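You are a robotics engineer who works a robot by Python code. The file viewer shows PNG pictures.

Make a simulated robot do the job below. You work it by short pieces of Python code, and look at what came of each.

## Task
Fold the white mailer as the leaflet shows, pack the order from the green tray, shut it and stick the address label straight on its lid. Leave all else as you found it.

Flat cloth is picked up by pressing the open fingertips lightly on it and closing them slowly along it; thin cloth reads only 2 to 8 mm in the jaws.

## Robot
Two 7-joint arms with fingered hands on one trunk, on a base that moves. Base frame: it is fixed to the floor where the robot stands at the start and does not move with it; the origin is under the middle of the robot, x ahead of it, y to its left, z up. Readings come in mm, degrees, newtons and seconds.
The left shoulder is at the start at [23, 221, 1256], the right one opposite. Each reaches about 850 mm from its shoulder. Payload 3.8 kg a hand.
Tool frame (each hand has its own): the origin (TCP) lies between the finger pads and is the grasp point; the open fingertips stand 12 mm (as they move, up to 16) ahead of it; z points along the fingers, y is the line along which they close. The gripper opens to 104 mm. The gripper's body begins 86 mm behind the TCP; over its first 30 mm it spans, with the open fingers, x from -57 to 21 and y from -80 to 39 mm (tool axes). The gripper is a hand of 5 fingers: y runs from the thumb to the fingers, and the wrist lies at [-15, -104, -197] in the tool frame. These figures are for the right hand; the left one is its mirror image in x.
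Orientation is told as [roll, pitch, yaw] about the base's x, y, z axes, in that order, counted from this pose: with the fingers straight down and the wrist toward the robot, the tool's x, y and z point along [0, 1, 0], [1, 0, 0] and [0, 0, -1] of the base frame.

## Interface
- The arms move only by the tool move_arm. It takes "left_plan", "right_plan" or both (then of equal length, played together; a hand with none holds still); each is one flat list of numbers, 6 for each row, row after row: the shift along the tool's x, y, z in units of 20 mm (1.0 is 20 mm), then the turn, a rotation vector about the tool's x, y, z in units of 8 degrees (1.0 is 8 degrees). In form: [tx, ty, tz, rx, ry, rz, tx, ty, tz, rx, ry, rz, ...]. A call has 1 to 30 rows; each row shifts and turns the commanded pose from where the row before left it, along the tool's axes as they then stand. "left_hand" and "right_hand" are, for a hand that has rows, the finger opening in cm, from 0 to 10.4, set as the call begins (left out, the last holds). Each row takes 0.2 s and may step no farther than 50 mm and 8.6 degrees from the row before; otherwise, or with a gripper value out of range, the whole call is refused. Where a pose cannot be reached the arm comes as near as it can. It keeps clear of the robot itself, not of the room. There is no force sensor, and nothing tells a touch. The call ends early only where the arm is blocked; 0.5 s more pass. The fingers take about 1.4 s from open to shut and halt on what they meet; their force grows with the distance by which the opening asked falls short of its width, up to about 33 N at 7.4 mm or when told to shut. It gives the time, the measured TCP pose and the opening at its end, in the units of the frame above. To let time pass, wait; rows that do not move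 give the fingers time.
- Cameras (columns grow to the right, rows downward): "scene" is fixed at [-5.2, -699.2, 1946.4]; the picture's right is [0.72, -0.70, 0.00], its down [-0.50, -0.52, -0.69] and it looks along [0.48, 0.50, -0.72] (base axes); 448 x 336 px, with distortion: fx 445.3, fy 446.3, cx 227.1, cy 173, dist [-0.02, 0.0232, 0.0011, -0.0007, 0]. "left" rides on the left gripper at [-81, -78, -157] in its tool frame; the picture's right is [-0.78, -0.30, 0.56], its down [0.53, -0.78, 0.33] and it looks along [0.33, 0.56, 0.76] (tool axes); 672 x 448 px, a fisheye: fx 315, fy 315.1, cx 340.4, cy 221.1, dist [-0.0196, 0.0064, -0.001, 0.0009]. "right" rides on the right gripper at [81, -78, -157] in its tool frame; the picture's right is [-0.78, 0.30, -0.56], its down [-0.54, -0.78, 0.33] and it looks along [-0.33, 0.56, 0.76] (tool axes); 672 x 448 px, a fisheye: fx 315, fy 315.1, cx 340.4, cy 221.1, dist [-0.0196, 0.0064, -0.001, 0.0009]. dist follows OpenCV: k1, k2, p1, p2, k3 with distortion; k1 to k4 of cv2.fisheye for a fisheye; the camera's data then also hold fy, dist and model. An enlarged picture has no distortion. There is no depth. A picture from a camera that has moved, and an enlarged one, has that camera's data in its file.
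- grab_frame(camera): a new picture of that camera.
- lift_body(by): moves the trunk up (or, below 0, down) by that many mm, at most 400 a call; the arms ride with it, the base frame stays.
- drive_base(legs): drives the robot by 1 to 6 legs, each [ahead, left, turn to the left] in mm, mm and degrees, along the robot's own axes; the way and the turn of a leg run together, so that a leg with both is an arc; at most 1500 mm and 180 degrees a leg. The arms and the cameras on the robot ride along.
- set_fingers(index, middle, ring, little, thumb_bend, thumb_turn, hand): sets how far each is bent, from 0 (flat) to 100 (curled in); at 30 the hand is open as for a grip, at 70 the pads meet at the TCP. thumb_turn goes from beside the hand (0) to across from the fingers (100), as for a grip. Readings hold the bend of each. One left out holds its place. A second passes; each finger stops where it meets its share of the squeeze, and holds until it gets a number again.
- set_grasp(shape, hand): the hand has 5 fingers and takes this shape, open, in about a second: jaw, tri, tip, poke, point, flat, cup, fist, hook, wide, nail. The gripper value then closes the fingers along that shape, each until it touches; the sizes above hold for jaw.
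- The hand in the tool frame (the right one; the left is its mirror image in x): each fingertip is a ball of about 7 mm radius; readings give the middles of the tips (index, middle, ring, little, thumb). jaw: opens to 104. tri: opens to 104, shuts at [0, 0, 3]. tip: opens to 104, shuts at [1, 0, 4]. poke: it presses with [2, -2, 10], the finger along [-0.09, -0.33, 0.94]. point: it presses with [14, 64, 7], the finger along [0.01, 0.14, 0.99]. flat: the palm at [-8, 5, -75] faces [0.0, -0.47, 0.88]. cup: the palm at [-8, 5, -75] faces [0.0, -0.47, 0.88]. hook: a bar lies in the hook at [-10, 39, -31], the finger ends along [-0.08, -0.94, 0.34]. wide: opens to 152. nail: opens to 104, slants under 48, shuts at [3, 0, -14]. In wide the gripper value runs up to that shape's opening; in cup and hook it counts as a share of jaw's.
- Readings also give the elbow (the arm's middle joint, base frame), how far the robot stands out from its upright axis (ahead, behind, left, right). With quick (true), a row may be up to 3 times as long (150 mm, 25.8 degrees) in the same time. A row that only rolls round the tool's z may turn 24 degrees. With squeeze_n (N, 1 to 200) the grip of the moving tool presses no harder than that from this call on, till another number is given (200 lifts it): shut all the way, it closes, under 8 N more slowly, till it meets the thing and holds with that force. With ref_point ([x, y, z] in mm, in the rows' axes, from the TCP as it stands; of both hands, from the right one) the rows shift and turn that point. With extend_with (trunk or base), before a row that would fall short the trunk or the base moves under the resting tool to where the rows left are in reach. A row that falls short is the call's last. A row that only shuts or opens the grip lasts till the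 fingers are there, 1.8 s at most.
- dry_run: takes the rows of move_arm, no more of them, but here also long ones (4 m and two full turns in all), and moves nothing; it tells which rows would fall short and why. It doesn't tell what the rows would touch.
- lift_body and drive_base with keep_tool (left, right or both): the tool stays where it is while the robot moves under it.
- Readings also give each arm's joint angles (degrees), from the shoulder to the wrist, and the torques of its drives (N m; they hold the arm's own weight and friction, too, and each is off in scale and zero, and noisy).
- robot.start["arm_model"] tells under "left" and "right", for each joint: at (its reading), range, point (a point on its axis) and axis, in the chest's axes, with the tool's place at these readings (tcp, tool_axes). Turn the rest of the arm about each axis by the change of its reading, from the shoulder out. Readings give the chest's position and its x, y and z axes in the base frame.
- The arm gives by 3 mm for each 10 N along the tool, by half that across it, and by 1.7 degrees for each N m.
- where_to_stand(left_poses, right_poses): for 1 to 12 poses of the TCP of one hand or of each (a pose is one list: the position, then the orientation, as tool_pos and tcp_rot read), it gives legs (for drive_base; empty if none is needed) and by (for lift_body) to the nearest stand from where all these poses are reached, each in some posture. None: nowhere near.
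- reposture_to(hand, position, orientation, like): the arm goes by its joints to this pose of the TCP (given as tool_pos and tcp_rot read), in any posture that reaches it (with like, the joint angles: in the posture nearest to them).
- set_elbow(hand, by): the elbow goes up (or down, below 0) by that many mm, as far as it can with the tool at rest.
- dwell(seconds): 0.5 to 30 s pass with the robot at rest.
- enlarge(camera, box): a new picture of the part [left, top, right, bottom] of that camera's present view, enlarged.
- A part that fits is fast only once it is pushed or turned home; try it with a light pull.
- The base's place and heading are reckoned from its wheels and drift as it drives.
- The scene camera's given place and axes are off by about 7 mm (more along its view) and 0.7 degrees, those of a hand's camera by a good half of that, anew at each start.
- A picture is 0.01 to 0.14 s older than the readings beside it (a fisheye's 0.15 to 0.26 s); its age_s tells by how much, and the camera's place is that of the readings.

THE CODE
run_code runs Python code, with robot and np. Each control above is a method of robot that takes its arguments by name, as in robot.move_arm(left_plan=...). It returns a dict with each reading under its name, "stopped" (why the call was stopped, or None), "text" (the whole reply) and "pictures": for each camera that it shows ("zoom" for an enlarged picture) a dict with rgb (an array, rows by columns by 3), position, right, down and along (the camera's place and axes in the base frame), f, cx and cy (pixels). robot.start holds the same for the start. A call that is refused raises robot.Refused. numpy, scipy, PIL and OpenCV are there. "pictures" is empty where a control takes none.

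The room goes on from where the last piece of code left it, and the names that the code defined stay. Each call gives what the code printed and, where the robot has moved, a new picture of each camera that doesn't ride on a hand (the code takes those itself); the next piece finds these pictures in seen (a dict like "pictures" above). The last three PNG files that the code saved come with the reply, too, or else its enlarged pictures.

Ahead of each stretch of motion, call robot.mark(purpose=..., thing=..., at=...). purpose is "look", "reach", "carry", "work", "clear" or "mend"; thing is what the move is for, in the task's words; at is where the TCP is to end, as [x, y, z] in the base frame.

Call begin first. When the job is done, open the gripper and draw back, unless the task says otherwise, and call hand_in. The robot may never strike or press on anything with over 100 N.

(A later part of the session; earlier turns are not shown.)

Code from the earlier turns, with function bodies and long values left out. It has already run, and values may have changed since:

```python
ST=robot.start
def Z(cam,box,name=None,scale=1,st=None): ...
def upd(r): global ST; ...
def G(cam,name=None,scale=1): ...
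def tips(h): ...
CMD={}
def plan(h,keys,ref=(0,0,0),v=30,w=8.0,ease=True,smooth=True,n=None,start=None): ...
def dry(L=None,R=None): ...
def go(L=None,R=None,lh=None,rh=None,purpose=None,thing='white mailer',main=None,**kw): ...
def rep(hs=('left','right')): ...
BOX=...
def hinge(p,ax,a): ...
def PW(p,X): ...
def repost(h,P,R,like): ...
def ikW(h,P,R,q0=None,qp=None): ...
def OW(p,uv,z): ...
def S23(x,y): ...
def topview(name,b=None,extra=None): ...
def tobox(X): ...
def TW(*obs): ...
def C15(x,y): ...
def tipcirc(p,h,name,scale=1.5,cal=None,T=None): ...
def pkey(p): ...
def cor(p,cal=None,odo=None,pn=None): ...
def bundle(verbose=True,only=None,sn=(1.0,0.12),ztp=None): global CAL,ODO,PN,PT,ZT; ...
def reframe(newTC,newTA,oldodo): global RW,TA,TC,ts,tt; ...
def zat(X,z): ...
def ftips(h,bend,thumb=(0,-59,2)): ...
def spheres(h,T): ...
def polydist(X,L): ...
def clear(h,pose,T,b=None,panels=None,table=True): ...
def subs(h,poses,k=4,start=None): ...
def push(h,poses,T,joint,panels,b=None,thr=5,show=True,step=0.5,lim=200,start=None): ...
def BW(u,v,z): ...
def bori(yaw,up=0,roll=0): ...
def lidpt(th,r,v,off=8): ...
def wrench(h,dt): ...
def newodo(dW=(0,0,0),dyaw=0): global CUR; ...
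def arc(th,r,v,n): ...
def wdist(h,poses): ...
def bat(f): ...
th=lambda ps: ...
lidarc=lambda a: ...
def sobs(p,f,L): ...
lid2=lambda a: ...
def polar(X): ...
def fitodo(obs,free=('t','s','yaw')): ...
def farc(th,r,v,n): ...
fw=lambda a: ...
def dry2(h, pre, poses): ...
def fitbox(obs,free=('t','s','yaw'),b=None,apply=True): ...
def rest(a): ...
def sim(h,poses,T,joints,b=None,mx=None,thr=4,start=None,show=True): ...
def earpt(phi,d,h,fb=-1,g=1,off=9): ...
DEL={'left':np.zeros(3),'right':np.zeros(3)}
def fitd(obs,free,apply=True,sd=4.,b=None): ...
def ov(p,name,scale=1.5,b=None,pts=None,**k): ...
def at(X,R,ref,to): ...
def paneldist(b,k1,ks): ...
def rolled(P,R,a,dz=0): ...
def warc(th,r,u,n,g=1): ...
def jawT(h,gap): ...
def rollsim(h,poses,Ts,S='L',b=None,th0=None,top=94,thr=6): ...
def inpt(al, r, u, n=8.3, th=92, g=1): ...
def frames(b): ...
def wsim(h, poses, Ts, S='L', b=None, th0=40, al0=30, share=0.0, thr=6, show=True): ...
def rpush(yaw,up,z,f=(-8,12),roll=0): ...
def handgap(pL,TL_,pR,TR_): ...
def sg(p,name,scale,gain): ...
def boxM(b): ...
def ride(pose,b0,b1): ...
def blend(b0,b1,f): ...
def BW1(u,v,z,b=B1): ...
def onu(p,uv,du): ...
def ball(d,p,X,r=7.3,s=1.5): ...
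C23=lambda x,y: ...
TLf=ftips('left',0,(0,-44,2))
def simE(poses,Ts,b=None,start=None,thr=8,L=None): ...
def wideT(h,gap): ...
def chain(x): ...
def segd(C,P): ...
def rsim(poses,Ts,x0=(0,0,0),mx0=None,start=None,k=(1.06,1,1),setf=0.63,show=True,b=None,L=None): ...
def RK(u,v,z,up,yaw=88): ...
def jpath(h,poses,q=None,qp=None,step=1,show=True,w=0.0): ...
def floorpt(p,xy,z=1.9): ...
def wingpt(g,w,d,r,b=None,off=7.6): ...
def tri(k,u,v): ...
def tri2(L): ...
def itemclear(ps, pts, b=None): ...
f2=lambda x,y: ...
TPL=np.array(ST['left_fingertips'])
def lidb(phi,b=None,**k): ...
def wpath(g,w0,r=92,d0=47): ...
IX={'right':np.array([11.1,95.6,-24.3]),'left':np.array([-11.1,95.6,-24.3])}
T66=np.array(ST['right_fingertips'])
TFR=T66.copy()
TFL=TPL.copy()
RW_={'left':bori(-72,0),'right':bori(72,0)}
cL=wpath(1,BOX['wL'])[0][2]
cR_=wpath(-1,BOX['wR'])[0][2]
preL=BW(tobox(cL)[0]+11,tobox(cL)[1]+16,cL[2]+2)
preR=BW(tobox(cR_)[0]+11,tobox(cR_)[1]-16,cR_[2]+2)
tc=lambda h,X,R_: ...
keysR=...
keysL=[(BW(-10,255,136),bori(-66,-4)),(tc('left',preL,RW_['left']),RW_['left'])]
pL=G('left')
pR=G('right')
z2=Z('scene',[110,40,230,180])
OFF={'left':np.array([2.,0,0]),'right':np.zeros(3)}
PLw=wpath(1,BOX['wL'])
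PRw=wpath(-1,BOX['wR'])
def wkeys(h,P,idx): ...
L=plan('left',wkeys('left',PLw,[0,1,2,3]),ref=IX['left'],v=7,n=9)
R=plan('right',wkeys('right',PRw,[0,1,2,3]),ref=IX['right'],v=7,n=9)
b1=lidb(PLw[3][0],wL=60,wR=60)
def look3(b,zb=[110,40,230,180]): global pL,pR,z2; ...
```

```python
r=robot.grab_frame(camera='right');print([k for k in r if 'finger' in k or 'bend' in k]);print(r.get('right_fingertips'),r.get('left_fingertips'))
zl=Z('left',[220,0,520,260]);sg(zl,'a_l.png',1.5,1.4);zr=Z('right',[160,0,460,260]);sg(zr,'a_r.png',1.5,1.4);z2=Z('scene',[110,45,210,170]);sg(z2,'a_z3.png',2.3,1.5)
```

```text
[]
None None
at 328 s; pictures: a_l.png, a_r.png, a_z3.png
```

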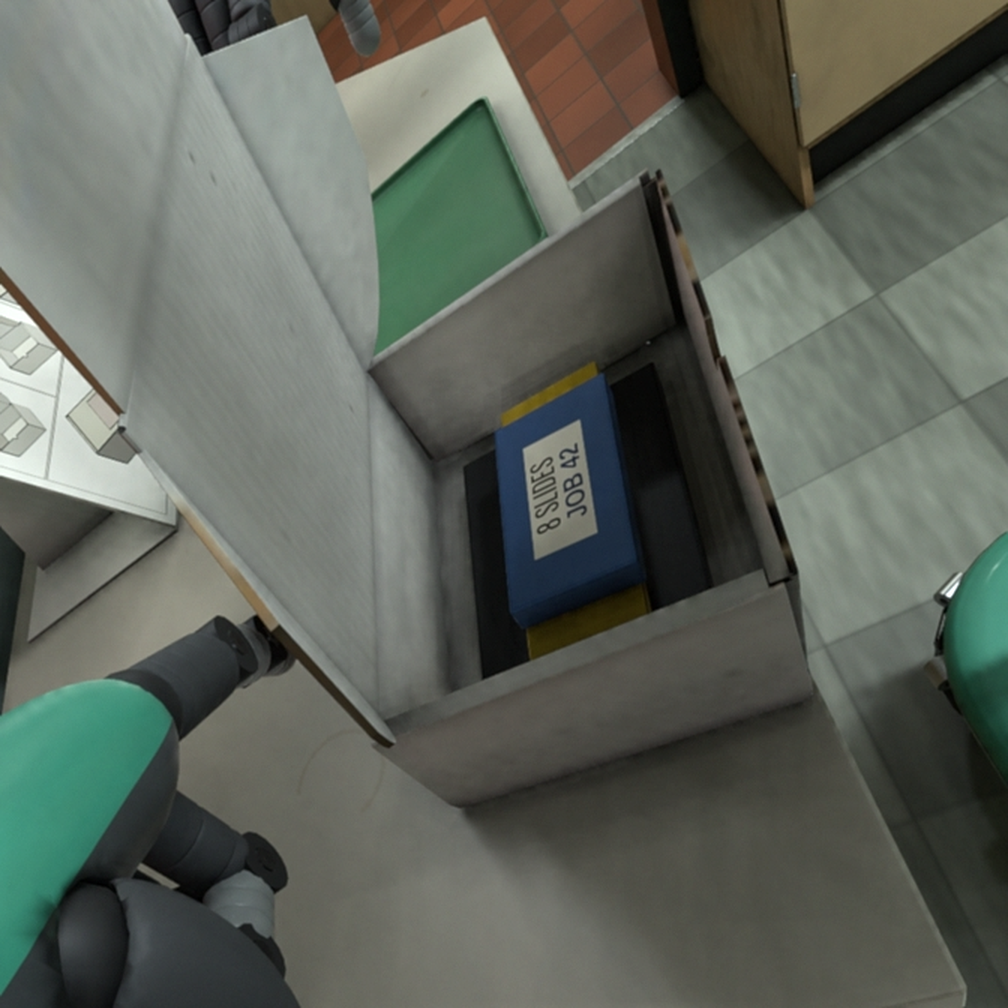

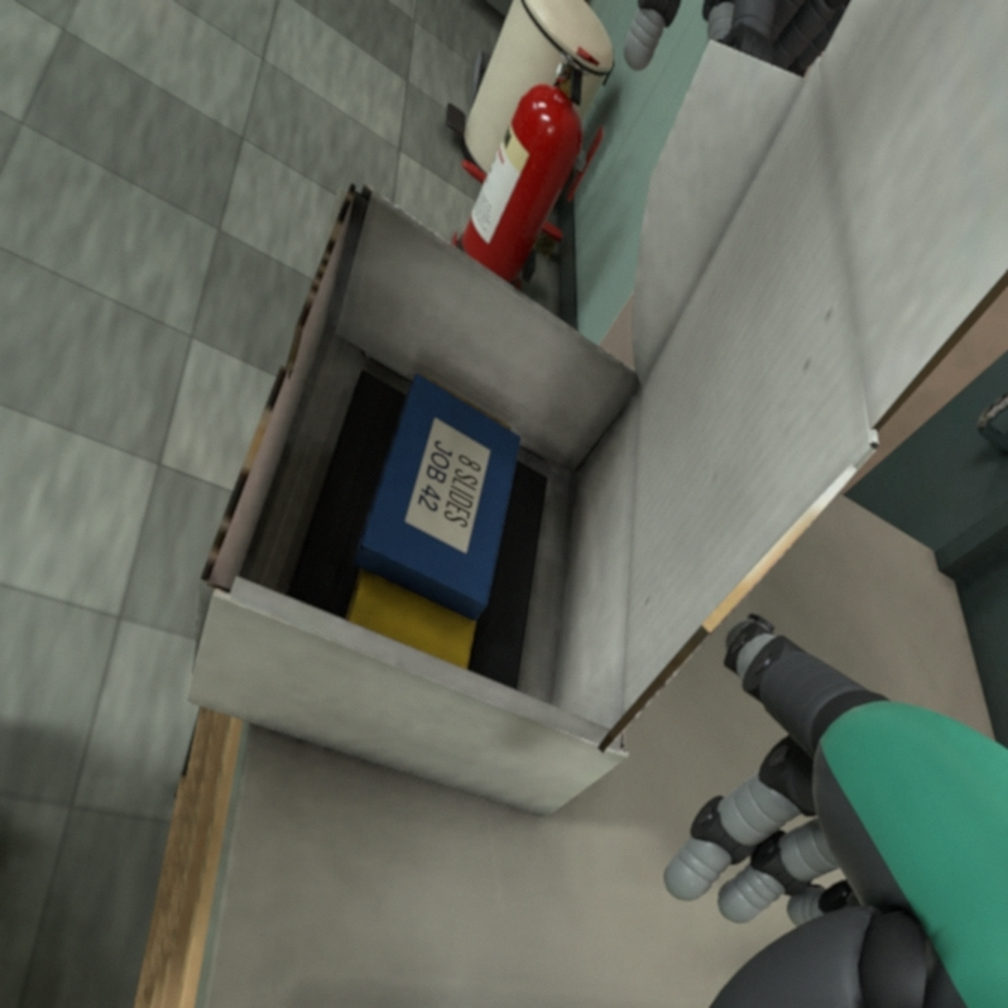

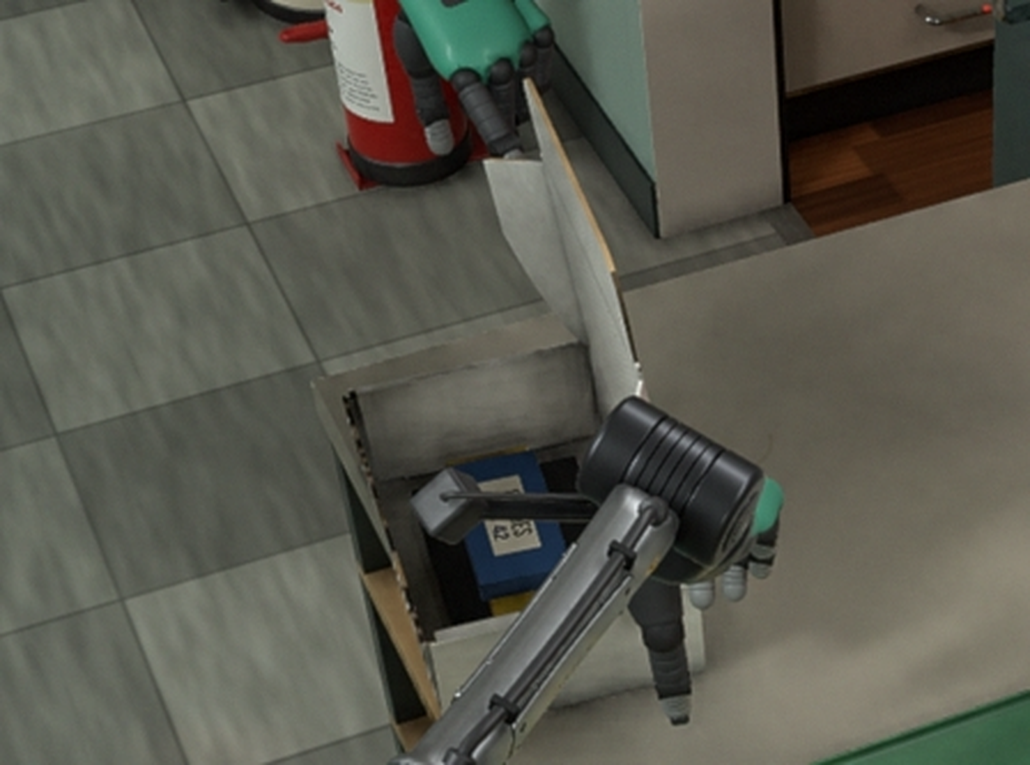

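```python
upd(robot.dwell(seconds=0.5));rep();print(ST['left_fingertips'][0],ST['right_fingertips'][0])
obs=sobs(zl,C15,[(813,697,'oL',-76.5,117.5),(462,807,'oL',76.5,117.5),(389,744,'oL',76.5,188),(785,583,'oL',-76.5,188),(796,576,'F',-144,114),(659,171,'F',-144,-114),(371,371,'lid',145,-106),(187,36,'lid',290,-106),(203,55,'wR',283,-106),(306,16,'wR',263,-166),(121,421,'lid',290,106),(177,503,'wL',263,166)])
obs+=sobs(zr,C15,[(189,701,'oR',-76.5,-117.5),(551,812,'oR',76.5,-117.5),(628,753,'oR',76.5,-188),(216,591,'oR',-76.5,-188),(204,577,'F',-144,-114),(352,186,'F',-144,114),(639,385,'lid',145,106),(803,75,'wL',283,106),(709,41,'wL',263,166),(875,437,'lid',290,-106)])
obs+=sobs(z2,C23,[(484,160,'wL',263,166),(541,161,'wL',283,106),(347,392,'F',-144,114),(703,668,'oR',76.5,-117.5),(427,645,'oR',-76.5,-188)])
b=fitd(obs,['t','s','yaw','F','B','lid','wL','wR'],b=dict(BOX,t=70))
zl=Z('left',[220,0,520,260]);ov(zl,'a_l.png',1.5,gain=1.4,pts=tips('left')[:1]+DEL['left']);zr=Z('right',[160,0,460,260]);ov(zr,'a_r.png',1.5,gain=1.4,pts=tips('right')[:3]+DEL['right'])
for h,S in (('left','L'),('right','R')):
    Fm=frames(BOX)['w'+S];print(h,(tips(h)[0]+DEL[h]-Fm[:3,3])@Fm[:3,:3])
```

```text
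t 328.6 stopped None chest [192.3, 444.2, 1258.5]
left W [123.4 -13.1 132.5] [  0.2   0.  -77.6] err [-1.   0.9 -1.8] [ 0.  -0.2  0.1] gap 128.1 bend [0.0, 100.0, 100.0, 100.0, 58.0, 98.0]
   q [45.9, 42.8, -26.9, 77.2, 84.8, -89.3, -63.4] tq [14.92, 5.22, 6.04, 3.68, 0.77, 0.48, -0.01]
   tipsW [[131.8, -112.4, 161.1], [131.7, -3.9, 190.4], [145.8, 1.7, 195.8], [157.1, 4.4, 200.0], [115.0, 26.4, 129.8]]
right W [  76.  -464.5  132.5] [-0.1 -0.2 66.4] err [-0.2  0.1 -0.7] [ 0.1 -0.2  0.1] gap 126.0 bend [0.0, 45.0, 44.0, 44.0, 50.0, 99.0]
   q [54.8, 60.1, -56.5, 103.7, 91.3, -61.2, -32.3] tq [12.74, 4.28, 6.79, 2.63, 0.33, 0.49, 0.11]
   tipsW [[103.7, -371.7, 158.1], [101.6, -432.4, 128.3], [118.2, -438.2, 132.5], [132.9, -441.8, 144.9], [59.8, -502.3, 129.3]]
[-13.1, 98.8, -28.6] [11.6, 96.2, -25.3]
{'t': 64.0, 's': -235.5, 'yaw': -6.1, 'F': 85.7, 'B': 94.5, 'lid': 2.4, 'wL': 28.1, 'wR': 33.4} hand offsets {'left': array([ 1. , -0.8,  0.4]), 'right': array([-1.7, -2.8,  0.5])} res [ 2.3  4.9 12.8  0.7  2.5  1.2  1.6  0.9  2.2  6.   5.1 79.8  2.8  2.9  1.5  1.9  0.7  2.1  1.3  3.2  4.7  4.1  2.   1.4  0.9  2.3  2.1]
left [234.1 126.5  -8.7]
right [ 231.6 -131.7  -11.2]
at 329 s; pictures: scene, a_l.png, a_r.png
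```

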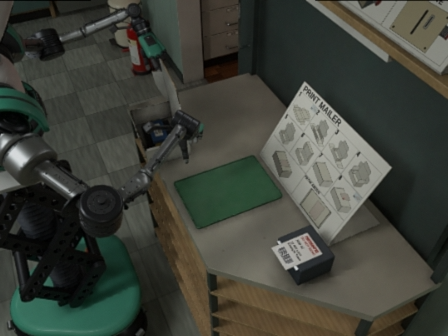

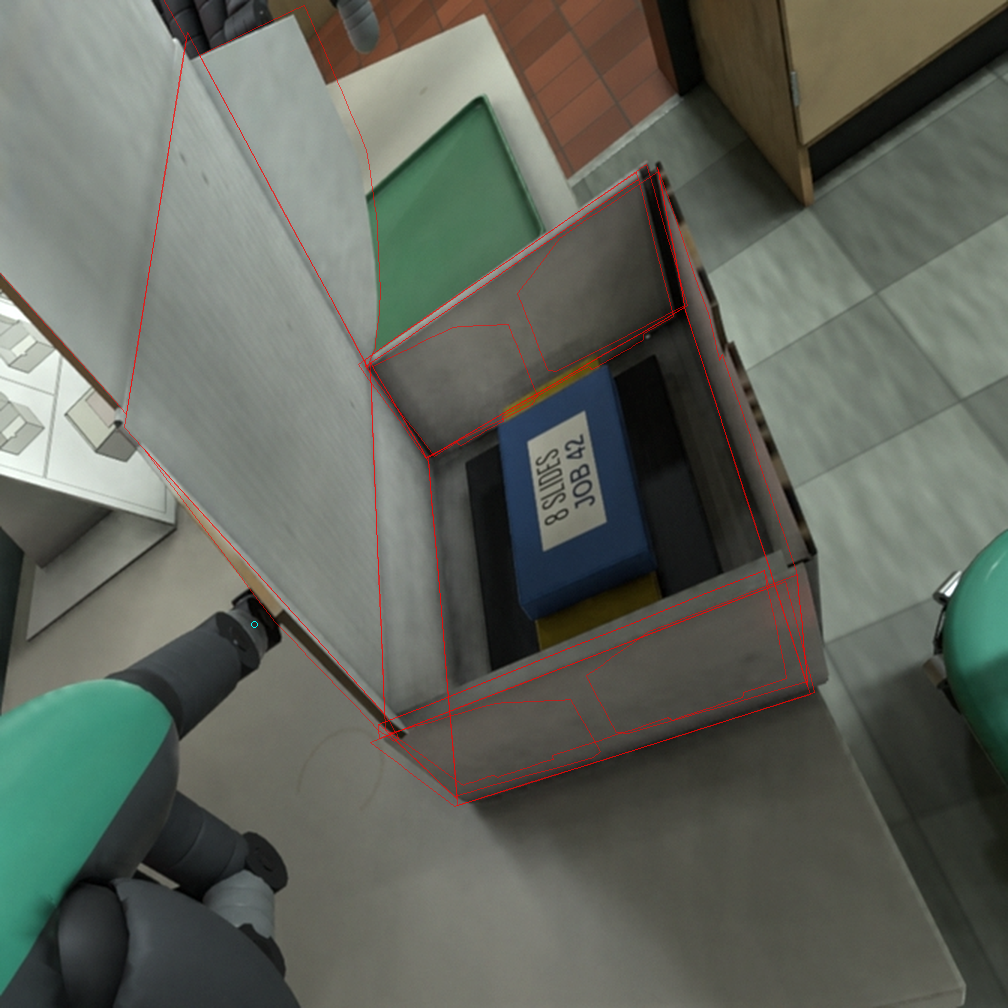

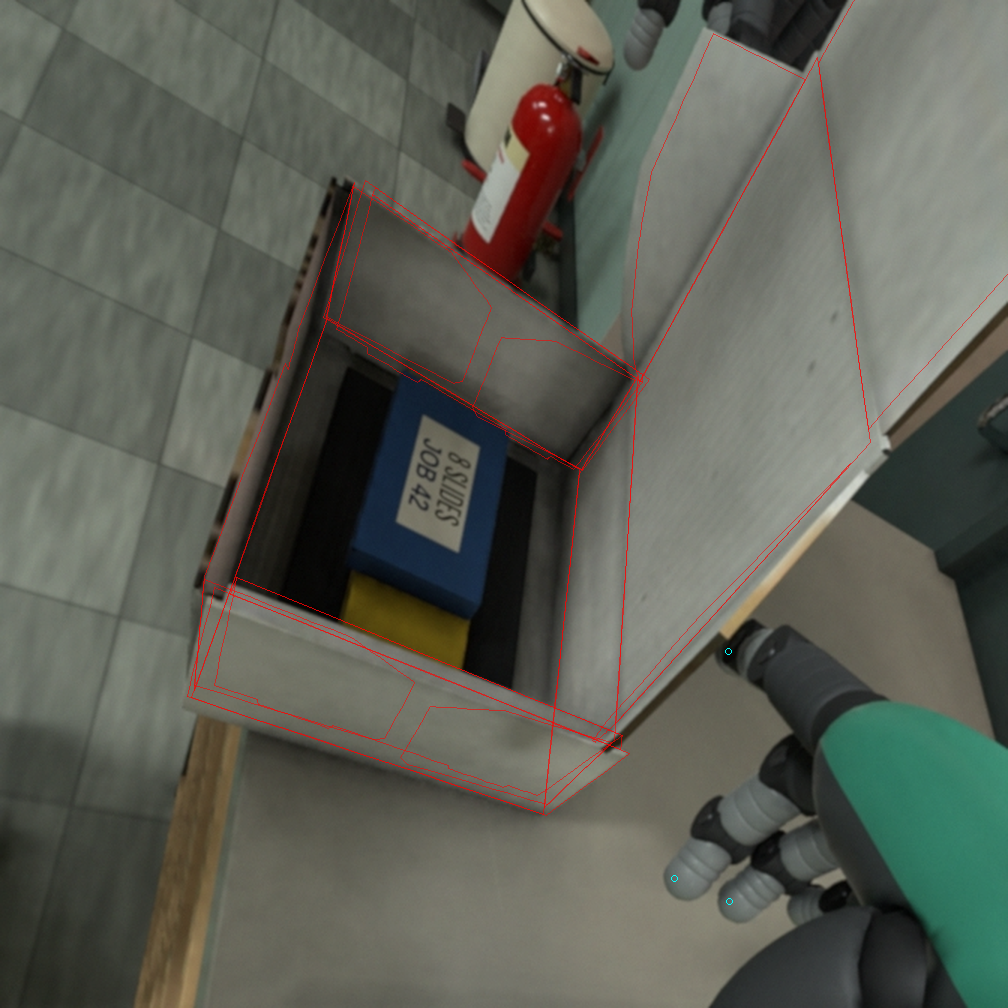

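```python
RW_={'left':bori(-64,0),'right':bori(64,0)};IX={'right':np.array([11.1,95.6,-24.3]),'left':np.array([-11.1,95.6,-24.3])}
bb=dict(BOX,t=BOX['t']-2)
K={}
for h,g,S in (('left',1,'L'),('right',-1,'R')):
    w=BOX['w'+S];K[h]=plan(h,[(wingpt(g,w,34,92,bb,off=20),None),(wingpt(g,w,66,92,bb,off=21),RW_[h]),(wingpt(g,w,82,92,bb,off=19),RW_[h])],ref=IX[h],v=18)
go(K['left'],K['right'],purpose='mend',thing='white mailer lid wings',main='right')
upd(robot.set_grasp(shape='flat',hand='right'));upd(robot.set_grasp(shape='flat',hand='left'))
rep();print(ST['left_fingertips'],ST['right_fingertips'])
zl=Z('left',[220,0,520,260]);sg(zl,'a_l.png',1.5,1.4);zr=Z('right',[160,0,460,260]);sg(zr,'a_r.png',1.5,1.4);z2=Z('scene',[110,45,210,170]);sg(z2,'a_z3.png',2.3,1.5)
```

```text
t 332.7 stopped None chest [192.0, 444.0, 1258.5]
left W [ 95.1  39.3 135.3] [  0.1   0.  -70.5] err [-1.  -0.1  0.3] [ 0.  -0.1 -0.3] gap 0.0 bend [0.0, 5.0, 5.0, 16.0, 33.0, 18.0]
   q [37.2, 51.3, -20.2, 83.6, 88.3, -86.6, -60.2] tq [13.14, 7.03, 6.75, 2.8, 0.71, 0.78, -0.03]
   tipsW [[116.1, -55.2, 161.0], [138.6, -50.8, 146.9], [155.6, -37.0, 153.0], [169.3, -4.5, 161.7], [67.0, -25.1, 180.1]]
right W [  29.7 -506.1  134.9] [ 0.   0.1 57.8] err [-0.1  2.2  0.8] [-0.1  0.1 -0. ] gap 96.2 bend [0.0, 0.0, 0.0, 1.0, 32.0, 0.0]
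   q [48.5, 75.2, -54.5, 116.3, 91.7, -53.5, -24.3] tq [10.8, 5.75, 6.98, 2.11, 0.25, 0.57, 0.06]
   tipsW [[71.1, -418.4, 160.1], [96.6, -420.4, 155.6], [109.1, -441.7, 159.4], [115.9, -471.3, 170.8], [24.6, -436.2, 182.0]]
[[-11.8, 96.1, -25.7], [10.9, 99.5, -11.6], [31.5, 92.2, -17.6], [55.3, 66.1, -26.3], [-48.0, 51.3, -44.9]] [[11.6, 96.2, -25.3], [-11.0, 108.1, -20.9], [-33.0, 96.7, -24.6], [-54.5, 75.3, -36.0], [41.5, 56.4, -47.2]]
at 333 s; pictures: scene, a_l.png, a_r.png, a_z3.png
```

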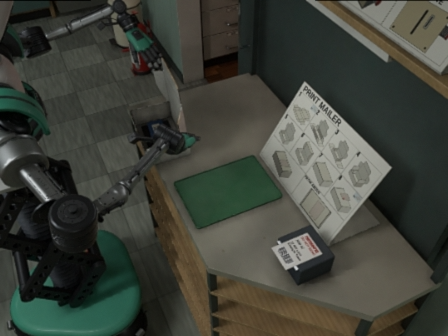

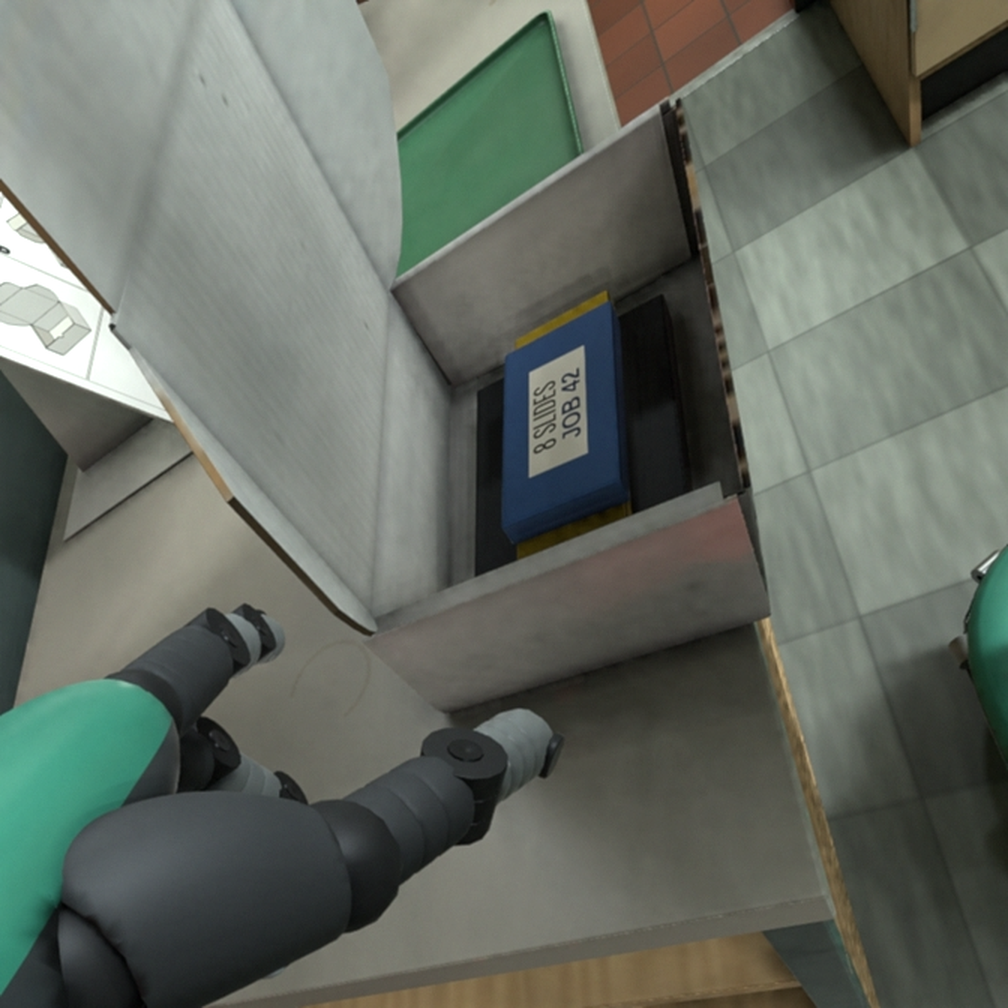

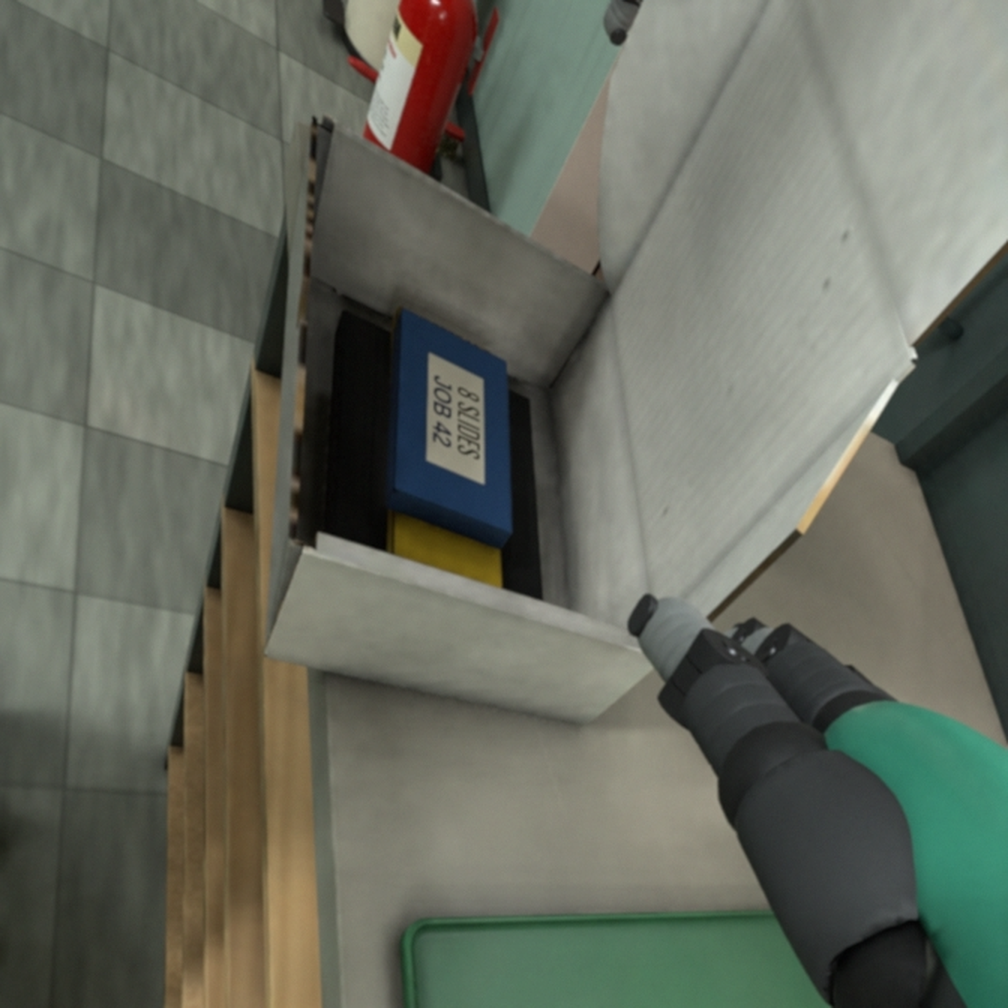

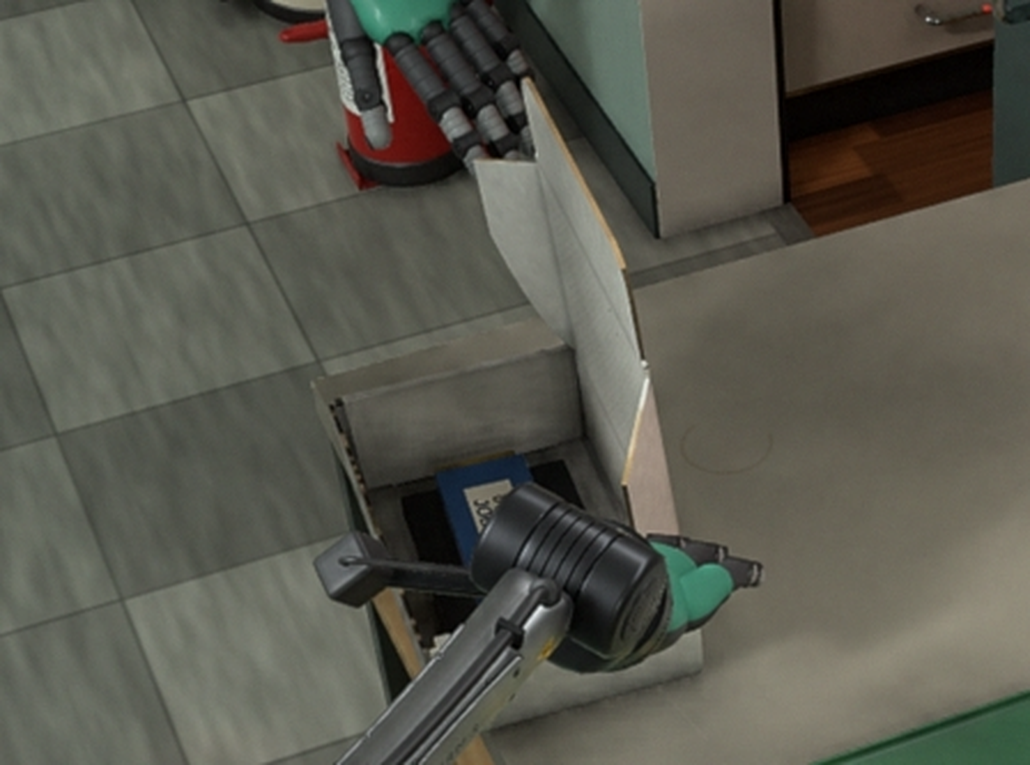

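```python
for i in range(2):
    upd(robot.dwell(seconds=0.5));print(ST['t'],ST['left_fingertips'],ST['right_fingertips'])
obs=sobs(zl,C15,[(770,616,'oL',-76.5,117.5),(447,713,'oL',76.5,117.5),(736,498,'oL',-76.5,188),(747,489,'F',-144,114),(680,99,'F',-144,-114),(392,290,'lid',145,-106),(113,324,'lid',290,106),(170,419,'wL',263,166),(230,499,'wL',209,166)])
obs+=sobs(zr,C15,[(265,655,'oR',-76.5,-117.5),(584,724,'oR',76.5,-117.5),(304,546,'oR',-76.5,-188),(293,539,'F',-144,-114),(314,118,'F',-144,114),(609,293,'lid',145,106),(913,355,'lid',290,-106),(869,424,'wR',263,-166),(800,532,'wR',209,-166)])
obs+=sobs(z2,C23,[(474,160,'wL',263,166),(536,161,'wL',283,106),(335,400,'F',-144,114),(702,672,'oR',76.5,-117.5),(634,427,'wR',263,-166),(623,485,'wR',209,-166),(646,380,'wR',283,-106)])
b=fitd(obs,['t','s','yaw','F','B','lid','wL','wR'])
zl=Z('left',[220,0,520,260]);ov(zl,'a_l.png',1.5,gain=1.4,pts=tips('left')+DEL['left']);zr=Z('right',[160,0,460,260]);ov(zr,'a_r.png',1.5,gain=1.4,pts=tips('right')+DEL['right'])
```

```text
333.2 [[-11.8, 96.1, -25.7], [11.1, 105.7, -18.9], [31.7, 97.4, -23.6], [54.9, 74.6, -36.5], [-41.1, 57.2, -46.3]] [[11.6, 96.2, -25.3], [-11.0, 108.1, -20.9], [-33.0, 96.7, -24.6], [-54.5, 75.3, -36.0], [38.9, 56.8, -47.3]]
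333.8 [[-11.8, 96.1, -25.7], [11.1, 105.7, -18.9], [31.7, 97.4, -23.6], [55.4, 76.0, -36.2], [-41.1, 56.0, -47.3]] [[11.6, 96.2, -25.3], [-11.0, 108.1, -20.9], [-33.0, 96.7, -24.6], [-54.5, 75.3, -36.0], [41.2, 57.0, -47.3]]
{'t': 55.2, 's': -238.2, 'yaw': -4.2, 'F': 86.0, 'B': 95.2, 'lid': -20.9, 'wL': 62.8, 'wR': 68.1} hand offsets {'left': array([-2.8, -2.5, -1.1]), 'right': array([-4.5, -0.9, -5.7])} res [ 1.4  5.6  2.2  1.4  2.9  1.6 59.9  2.6 64.8  0.9  4.   1.1  2.8  6.3  0.2 55.   6.1 61.  12.  31.3  3.3  0.5  2.4 10.2 33.2]
at 334 s; pictures: scene, a_l.png, a_r.png
```

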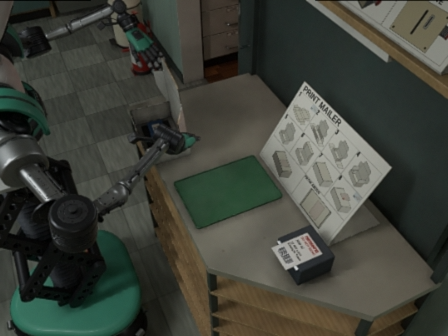

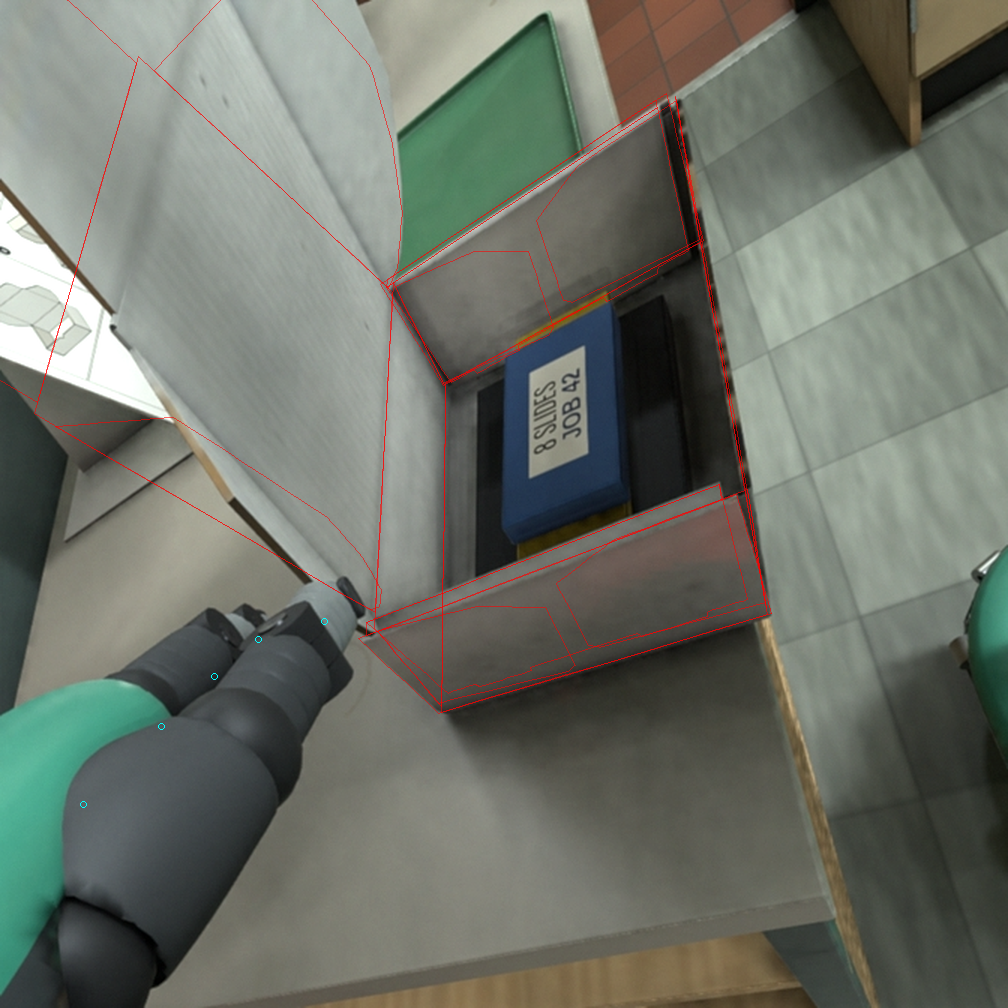

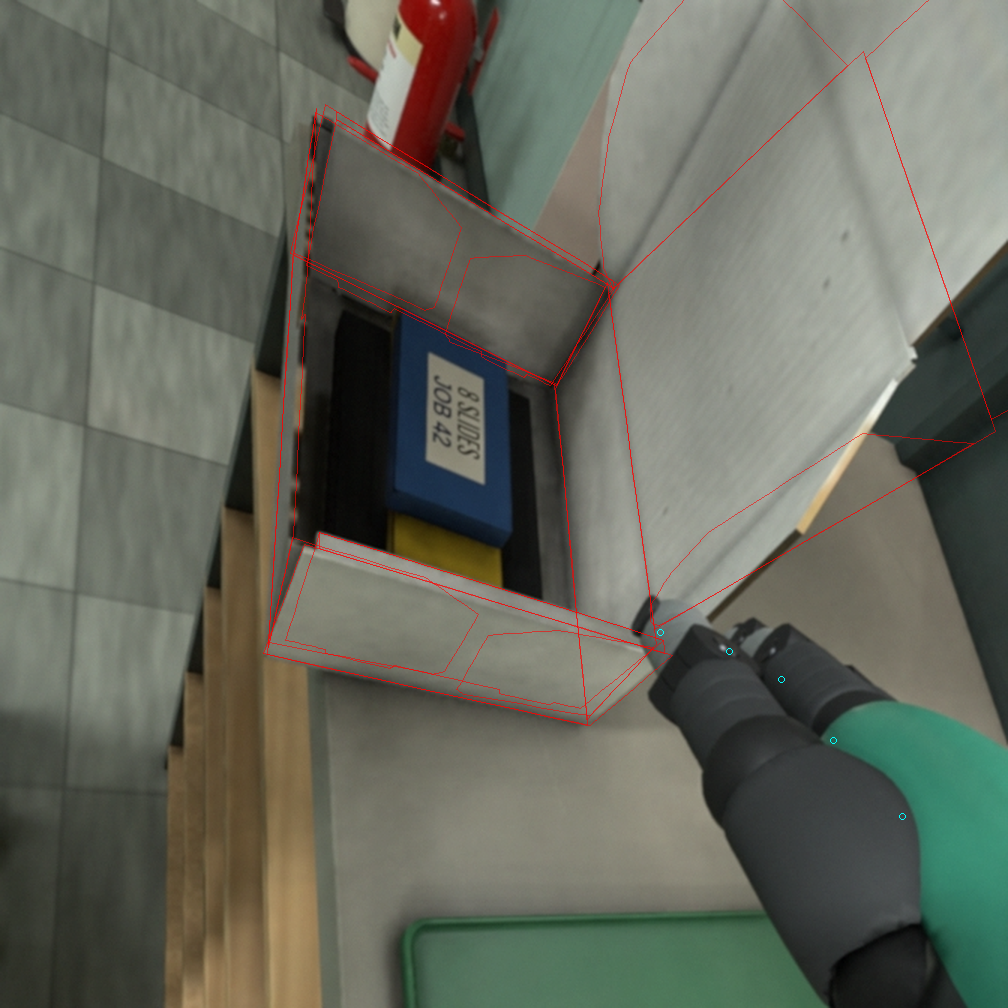

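```python
BOX.update(B=93,lid=1,wL=29,wR=32);DEL.update(left=np.zeros(3),right=np.zeros(3))
obs=sobs(zl,C15,[(770,616,'oL',-76.5,117.5),(447,713,'oL',76.5,117.5),(736,498,'oL',-76.5,188),(747,489,'F',-144,114),(680,99,'F',-144,-114),(392,290,'lid',145,-106),(113,324,'lid',290,106),(230,499,'wL',263,166)])
obs+=sobs(zr,C15,[(265,655,'oR',-76.5,-117.5),(584,724,'oR',76.5,-117.5),(304,546,'oR',-76.5,-188),(293,539,'F',-144,-114),(314,118,'F',-144,114),(609,293,'lid',145,106),(913,355,'lid',290,-106),(800,532,'wR',263,-166)])
obs+=sobs(z2,C23,[(474,160,'wL',263,166),(536,161,'wL',283,106),(335,400,'F',-144,114),(702,672,'oR',76.5,-117.5),(623,485,'wR',263,-166),(646,380,'wR',283,-106)])
b=fitd(obs,['t','s','yaw','F','B','lid','wL','wR'])
ov(zl,'a_l.png',1.5,gain=1.4,pts=tips('left')+DEL['left']);ov(zr,'a_r.png',1.5,gain=1.4,pts=tips('right')+DEL['right']);ov(z2,'a_z3.png',2.3,gain=1.5,pts=np.r_[tips('left'),tips('right')])
```

```text
{'t': 58.1, 's': -237.9, 'yaw': -4.4, 'F': 86.0, 'B': 94.5, 'lid': -0.8, 'wL': 27.1, 'wR': 30.5} hand offsets {'left': array([ 0.3, -3.2, -1.1]), 'right': array([-2.3, -2.1, -2.3])} res [1.2 5.6 0.6 0.1 1.7 2.2 1.6 0.8 1.3 2.  0.4 1.3 2.  3.6 2.4 1.7 1.3 1.5 1.1 1.4 0.4 0.7]
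at 334 s; pictures: a_l.png, a_r.png, a_z3.png
```

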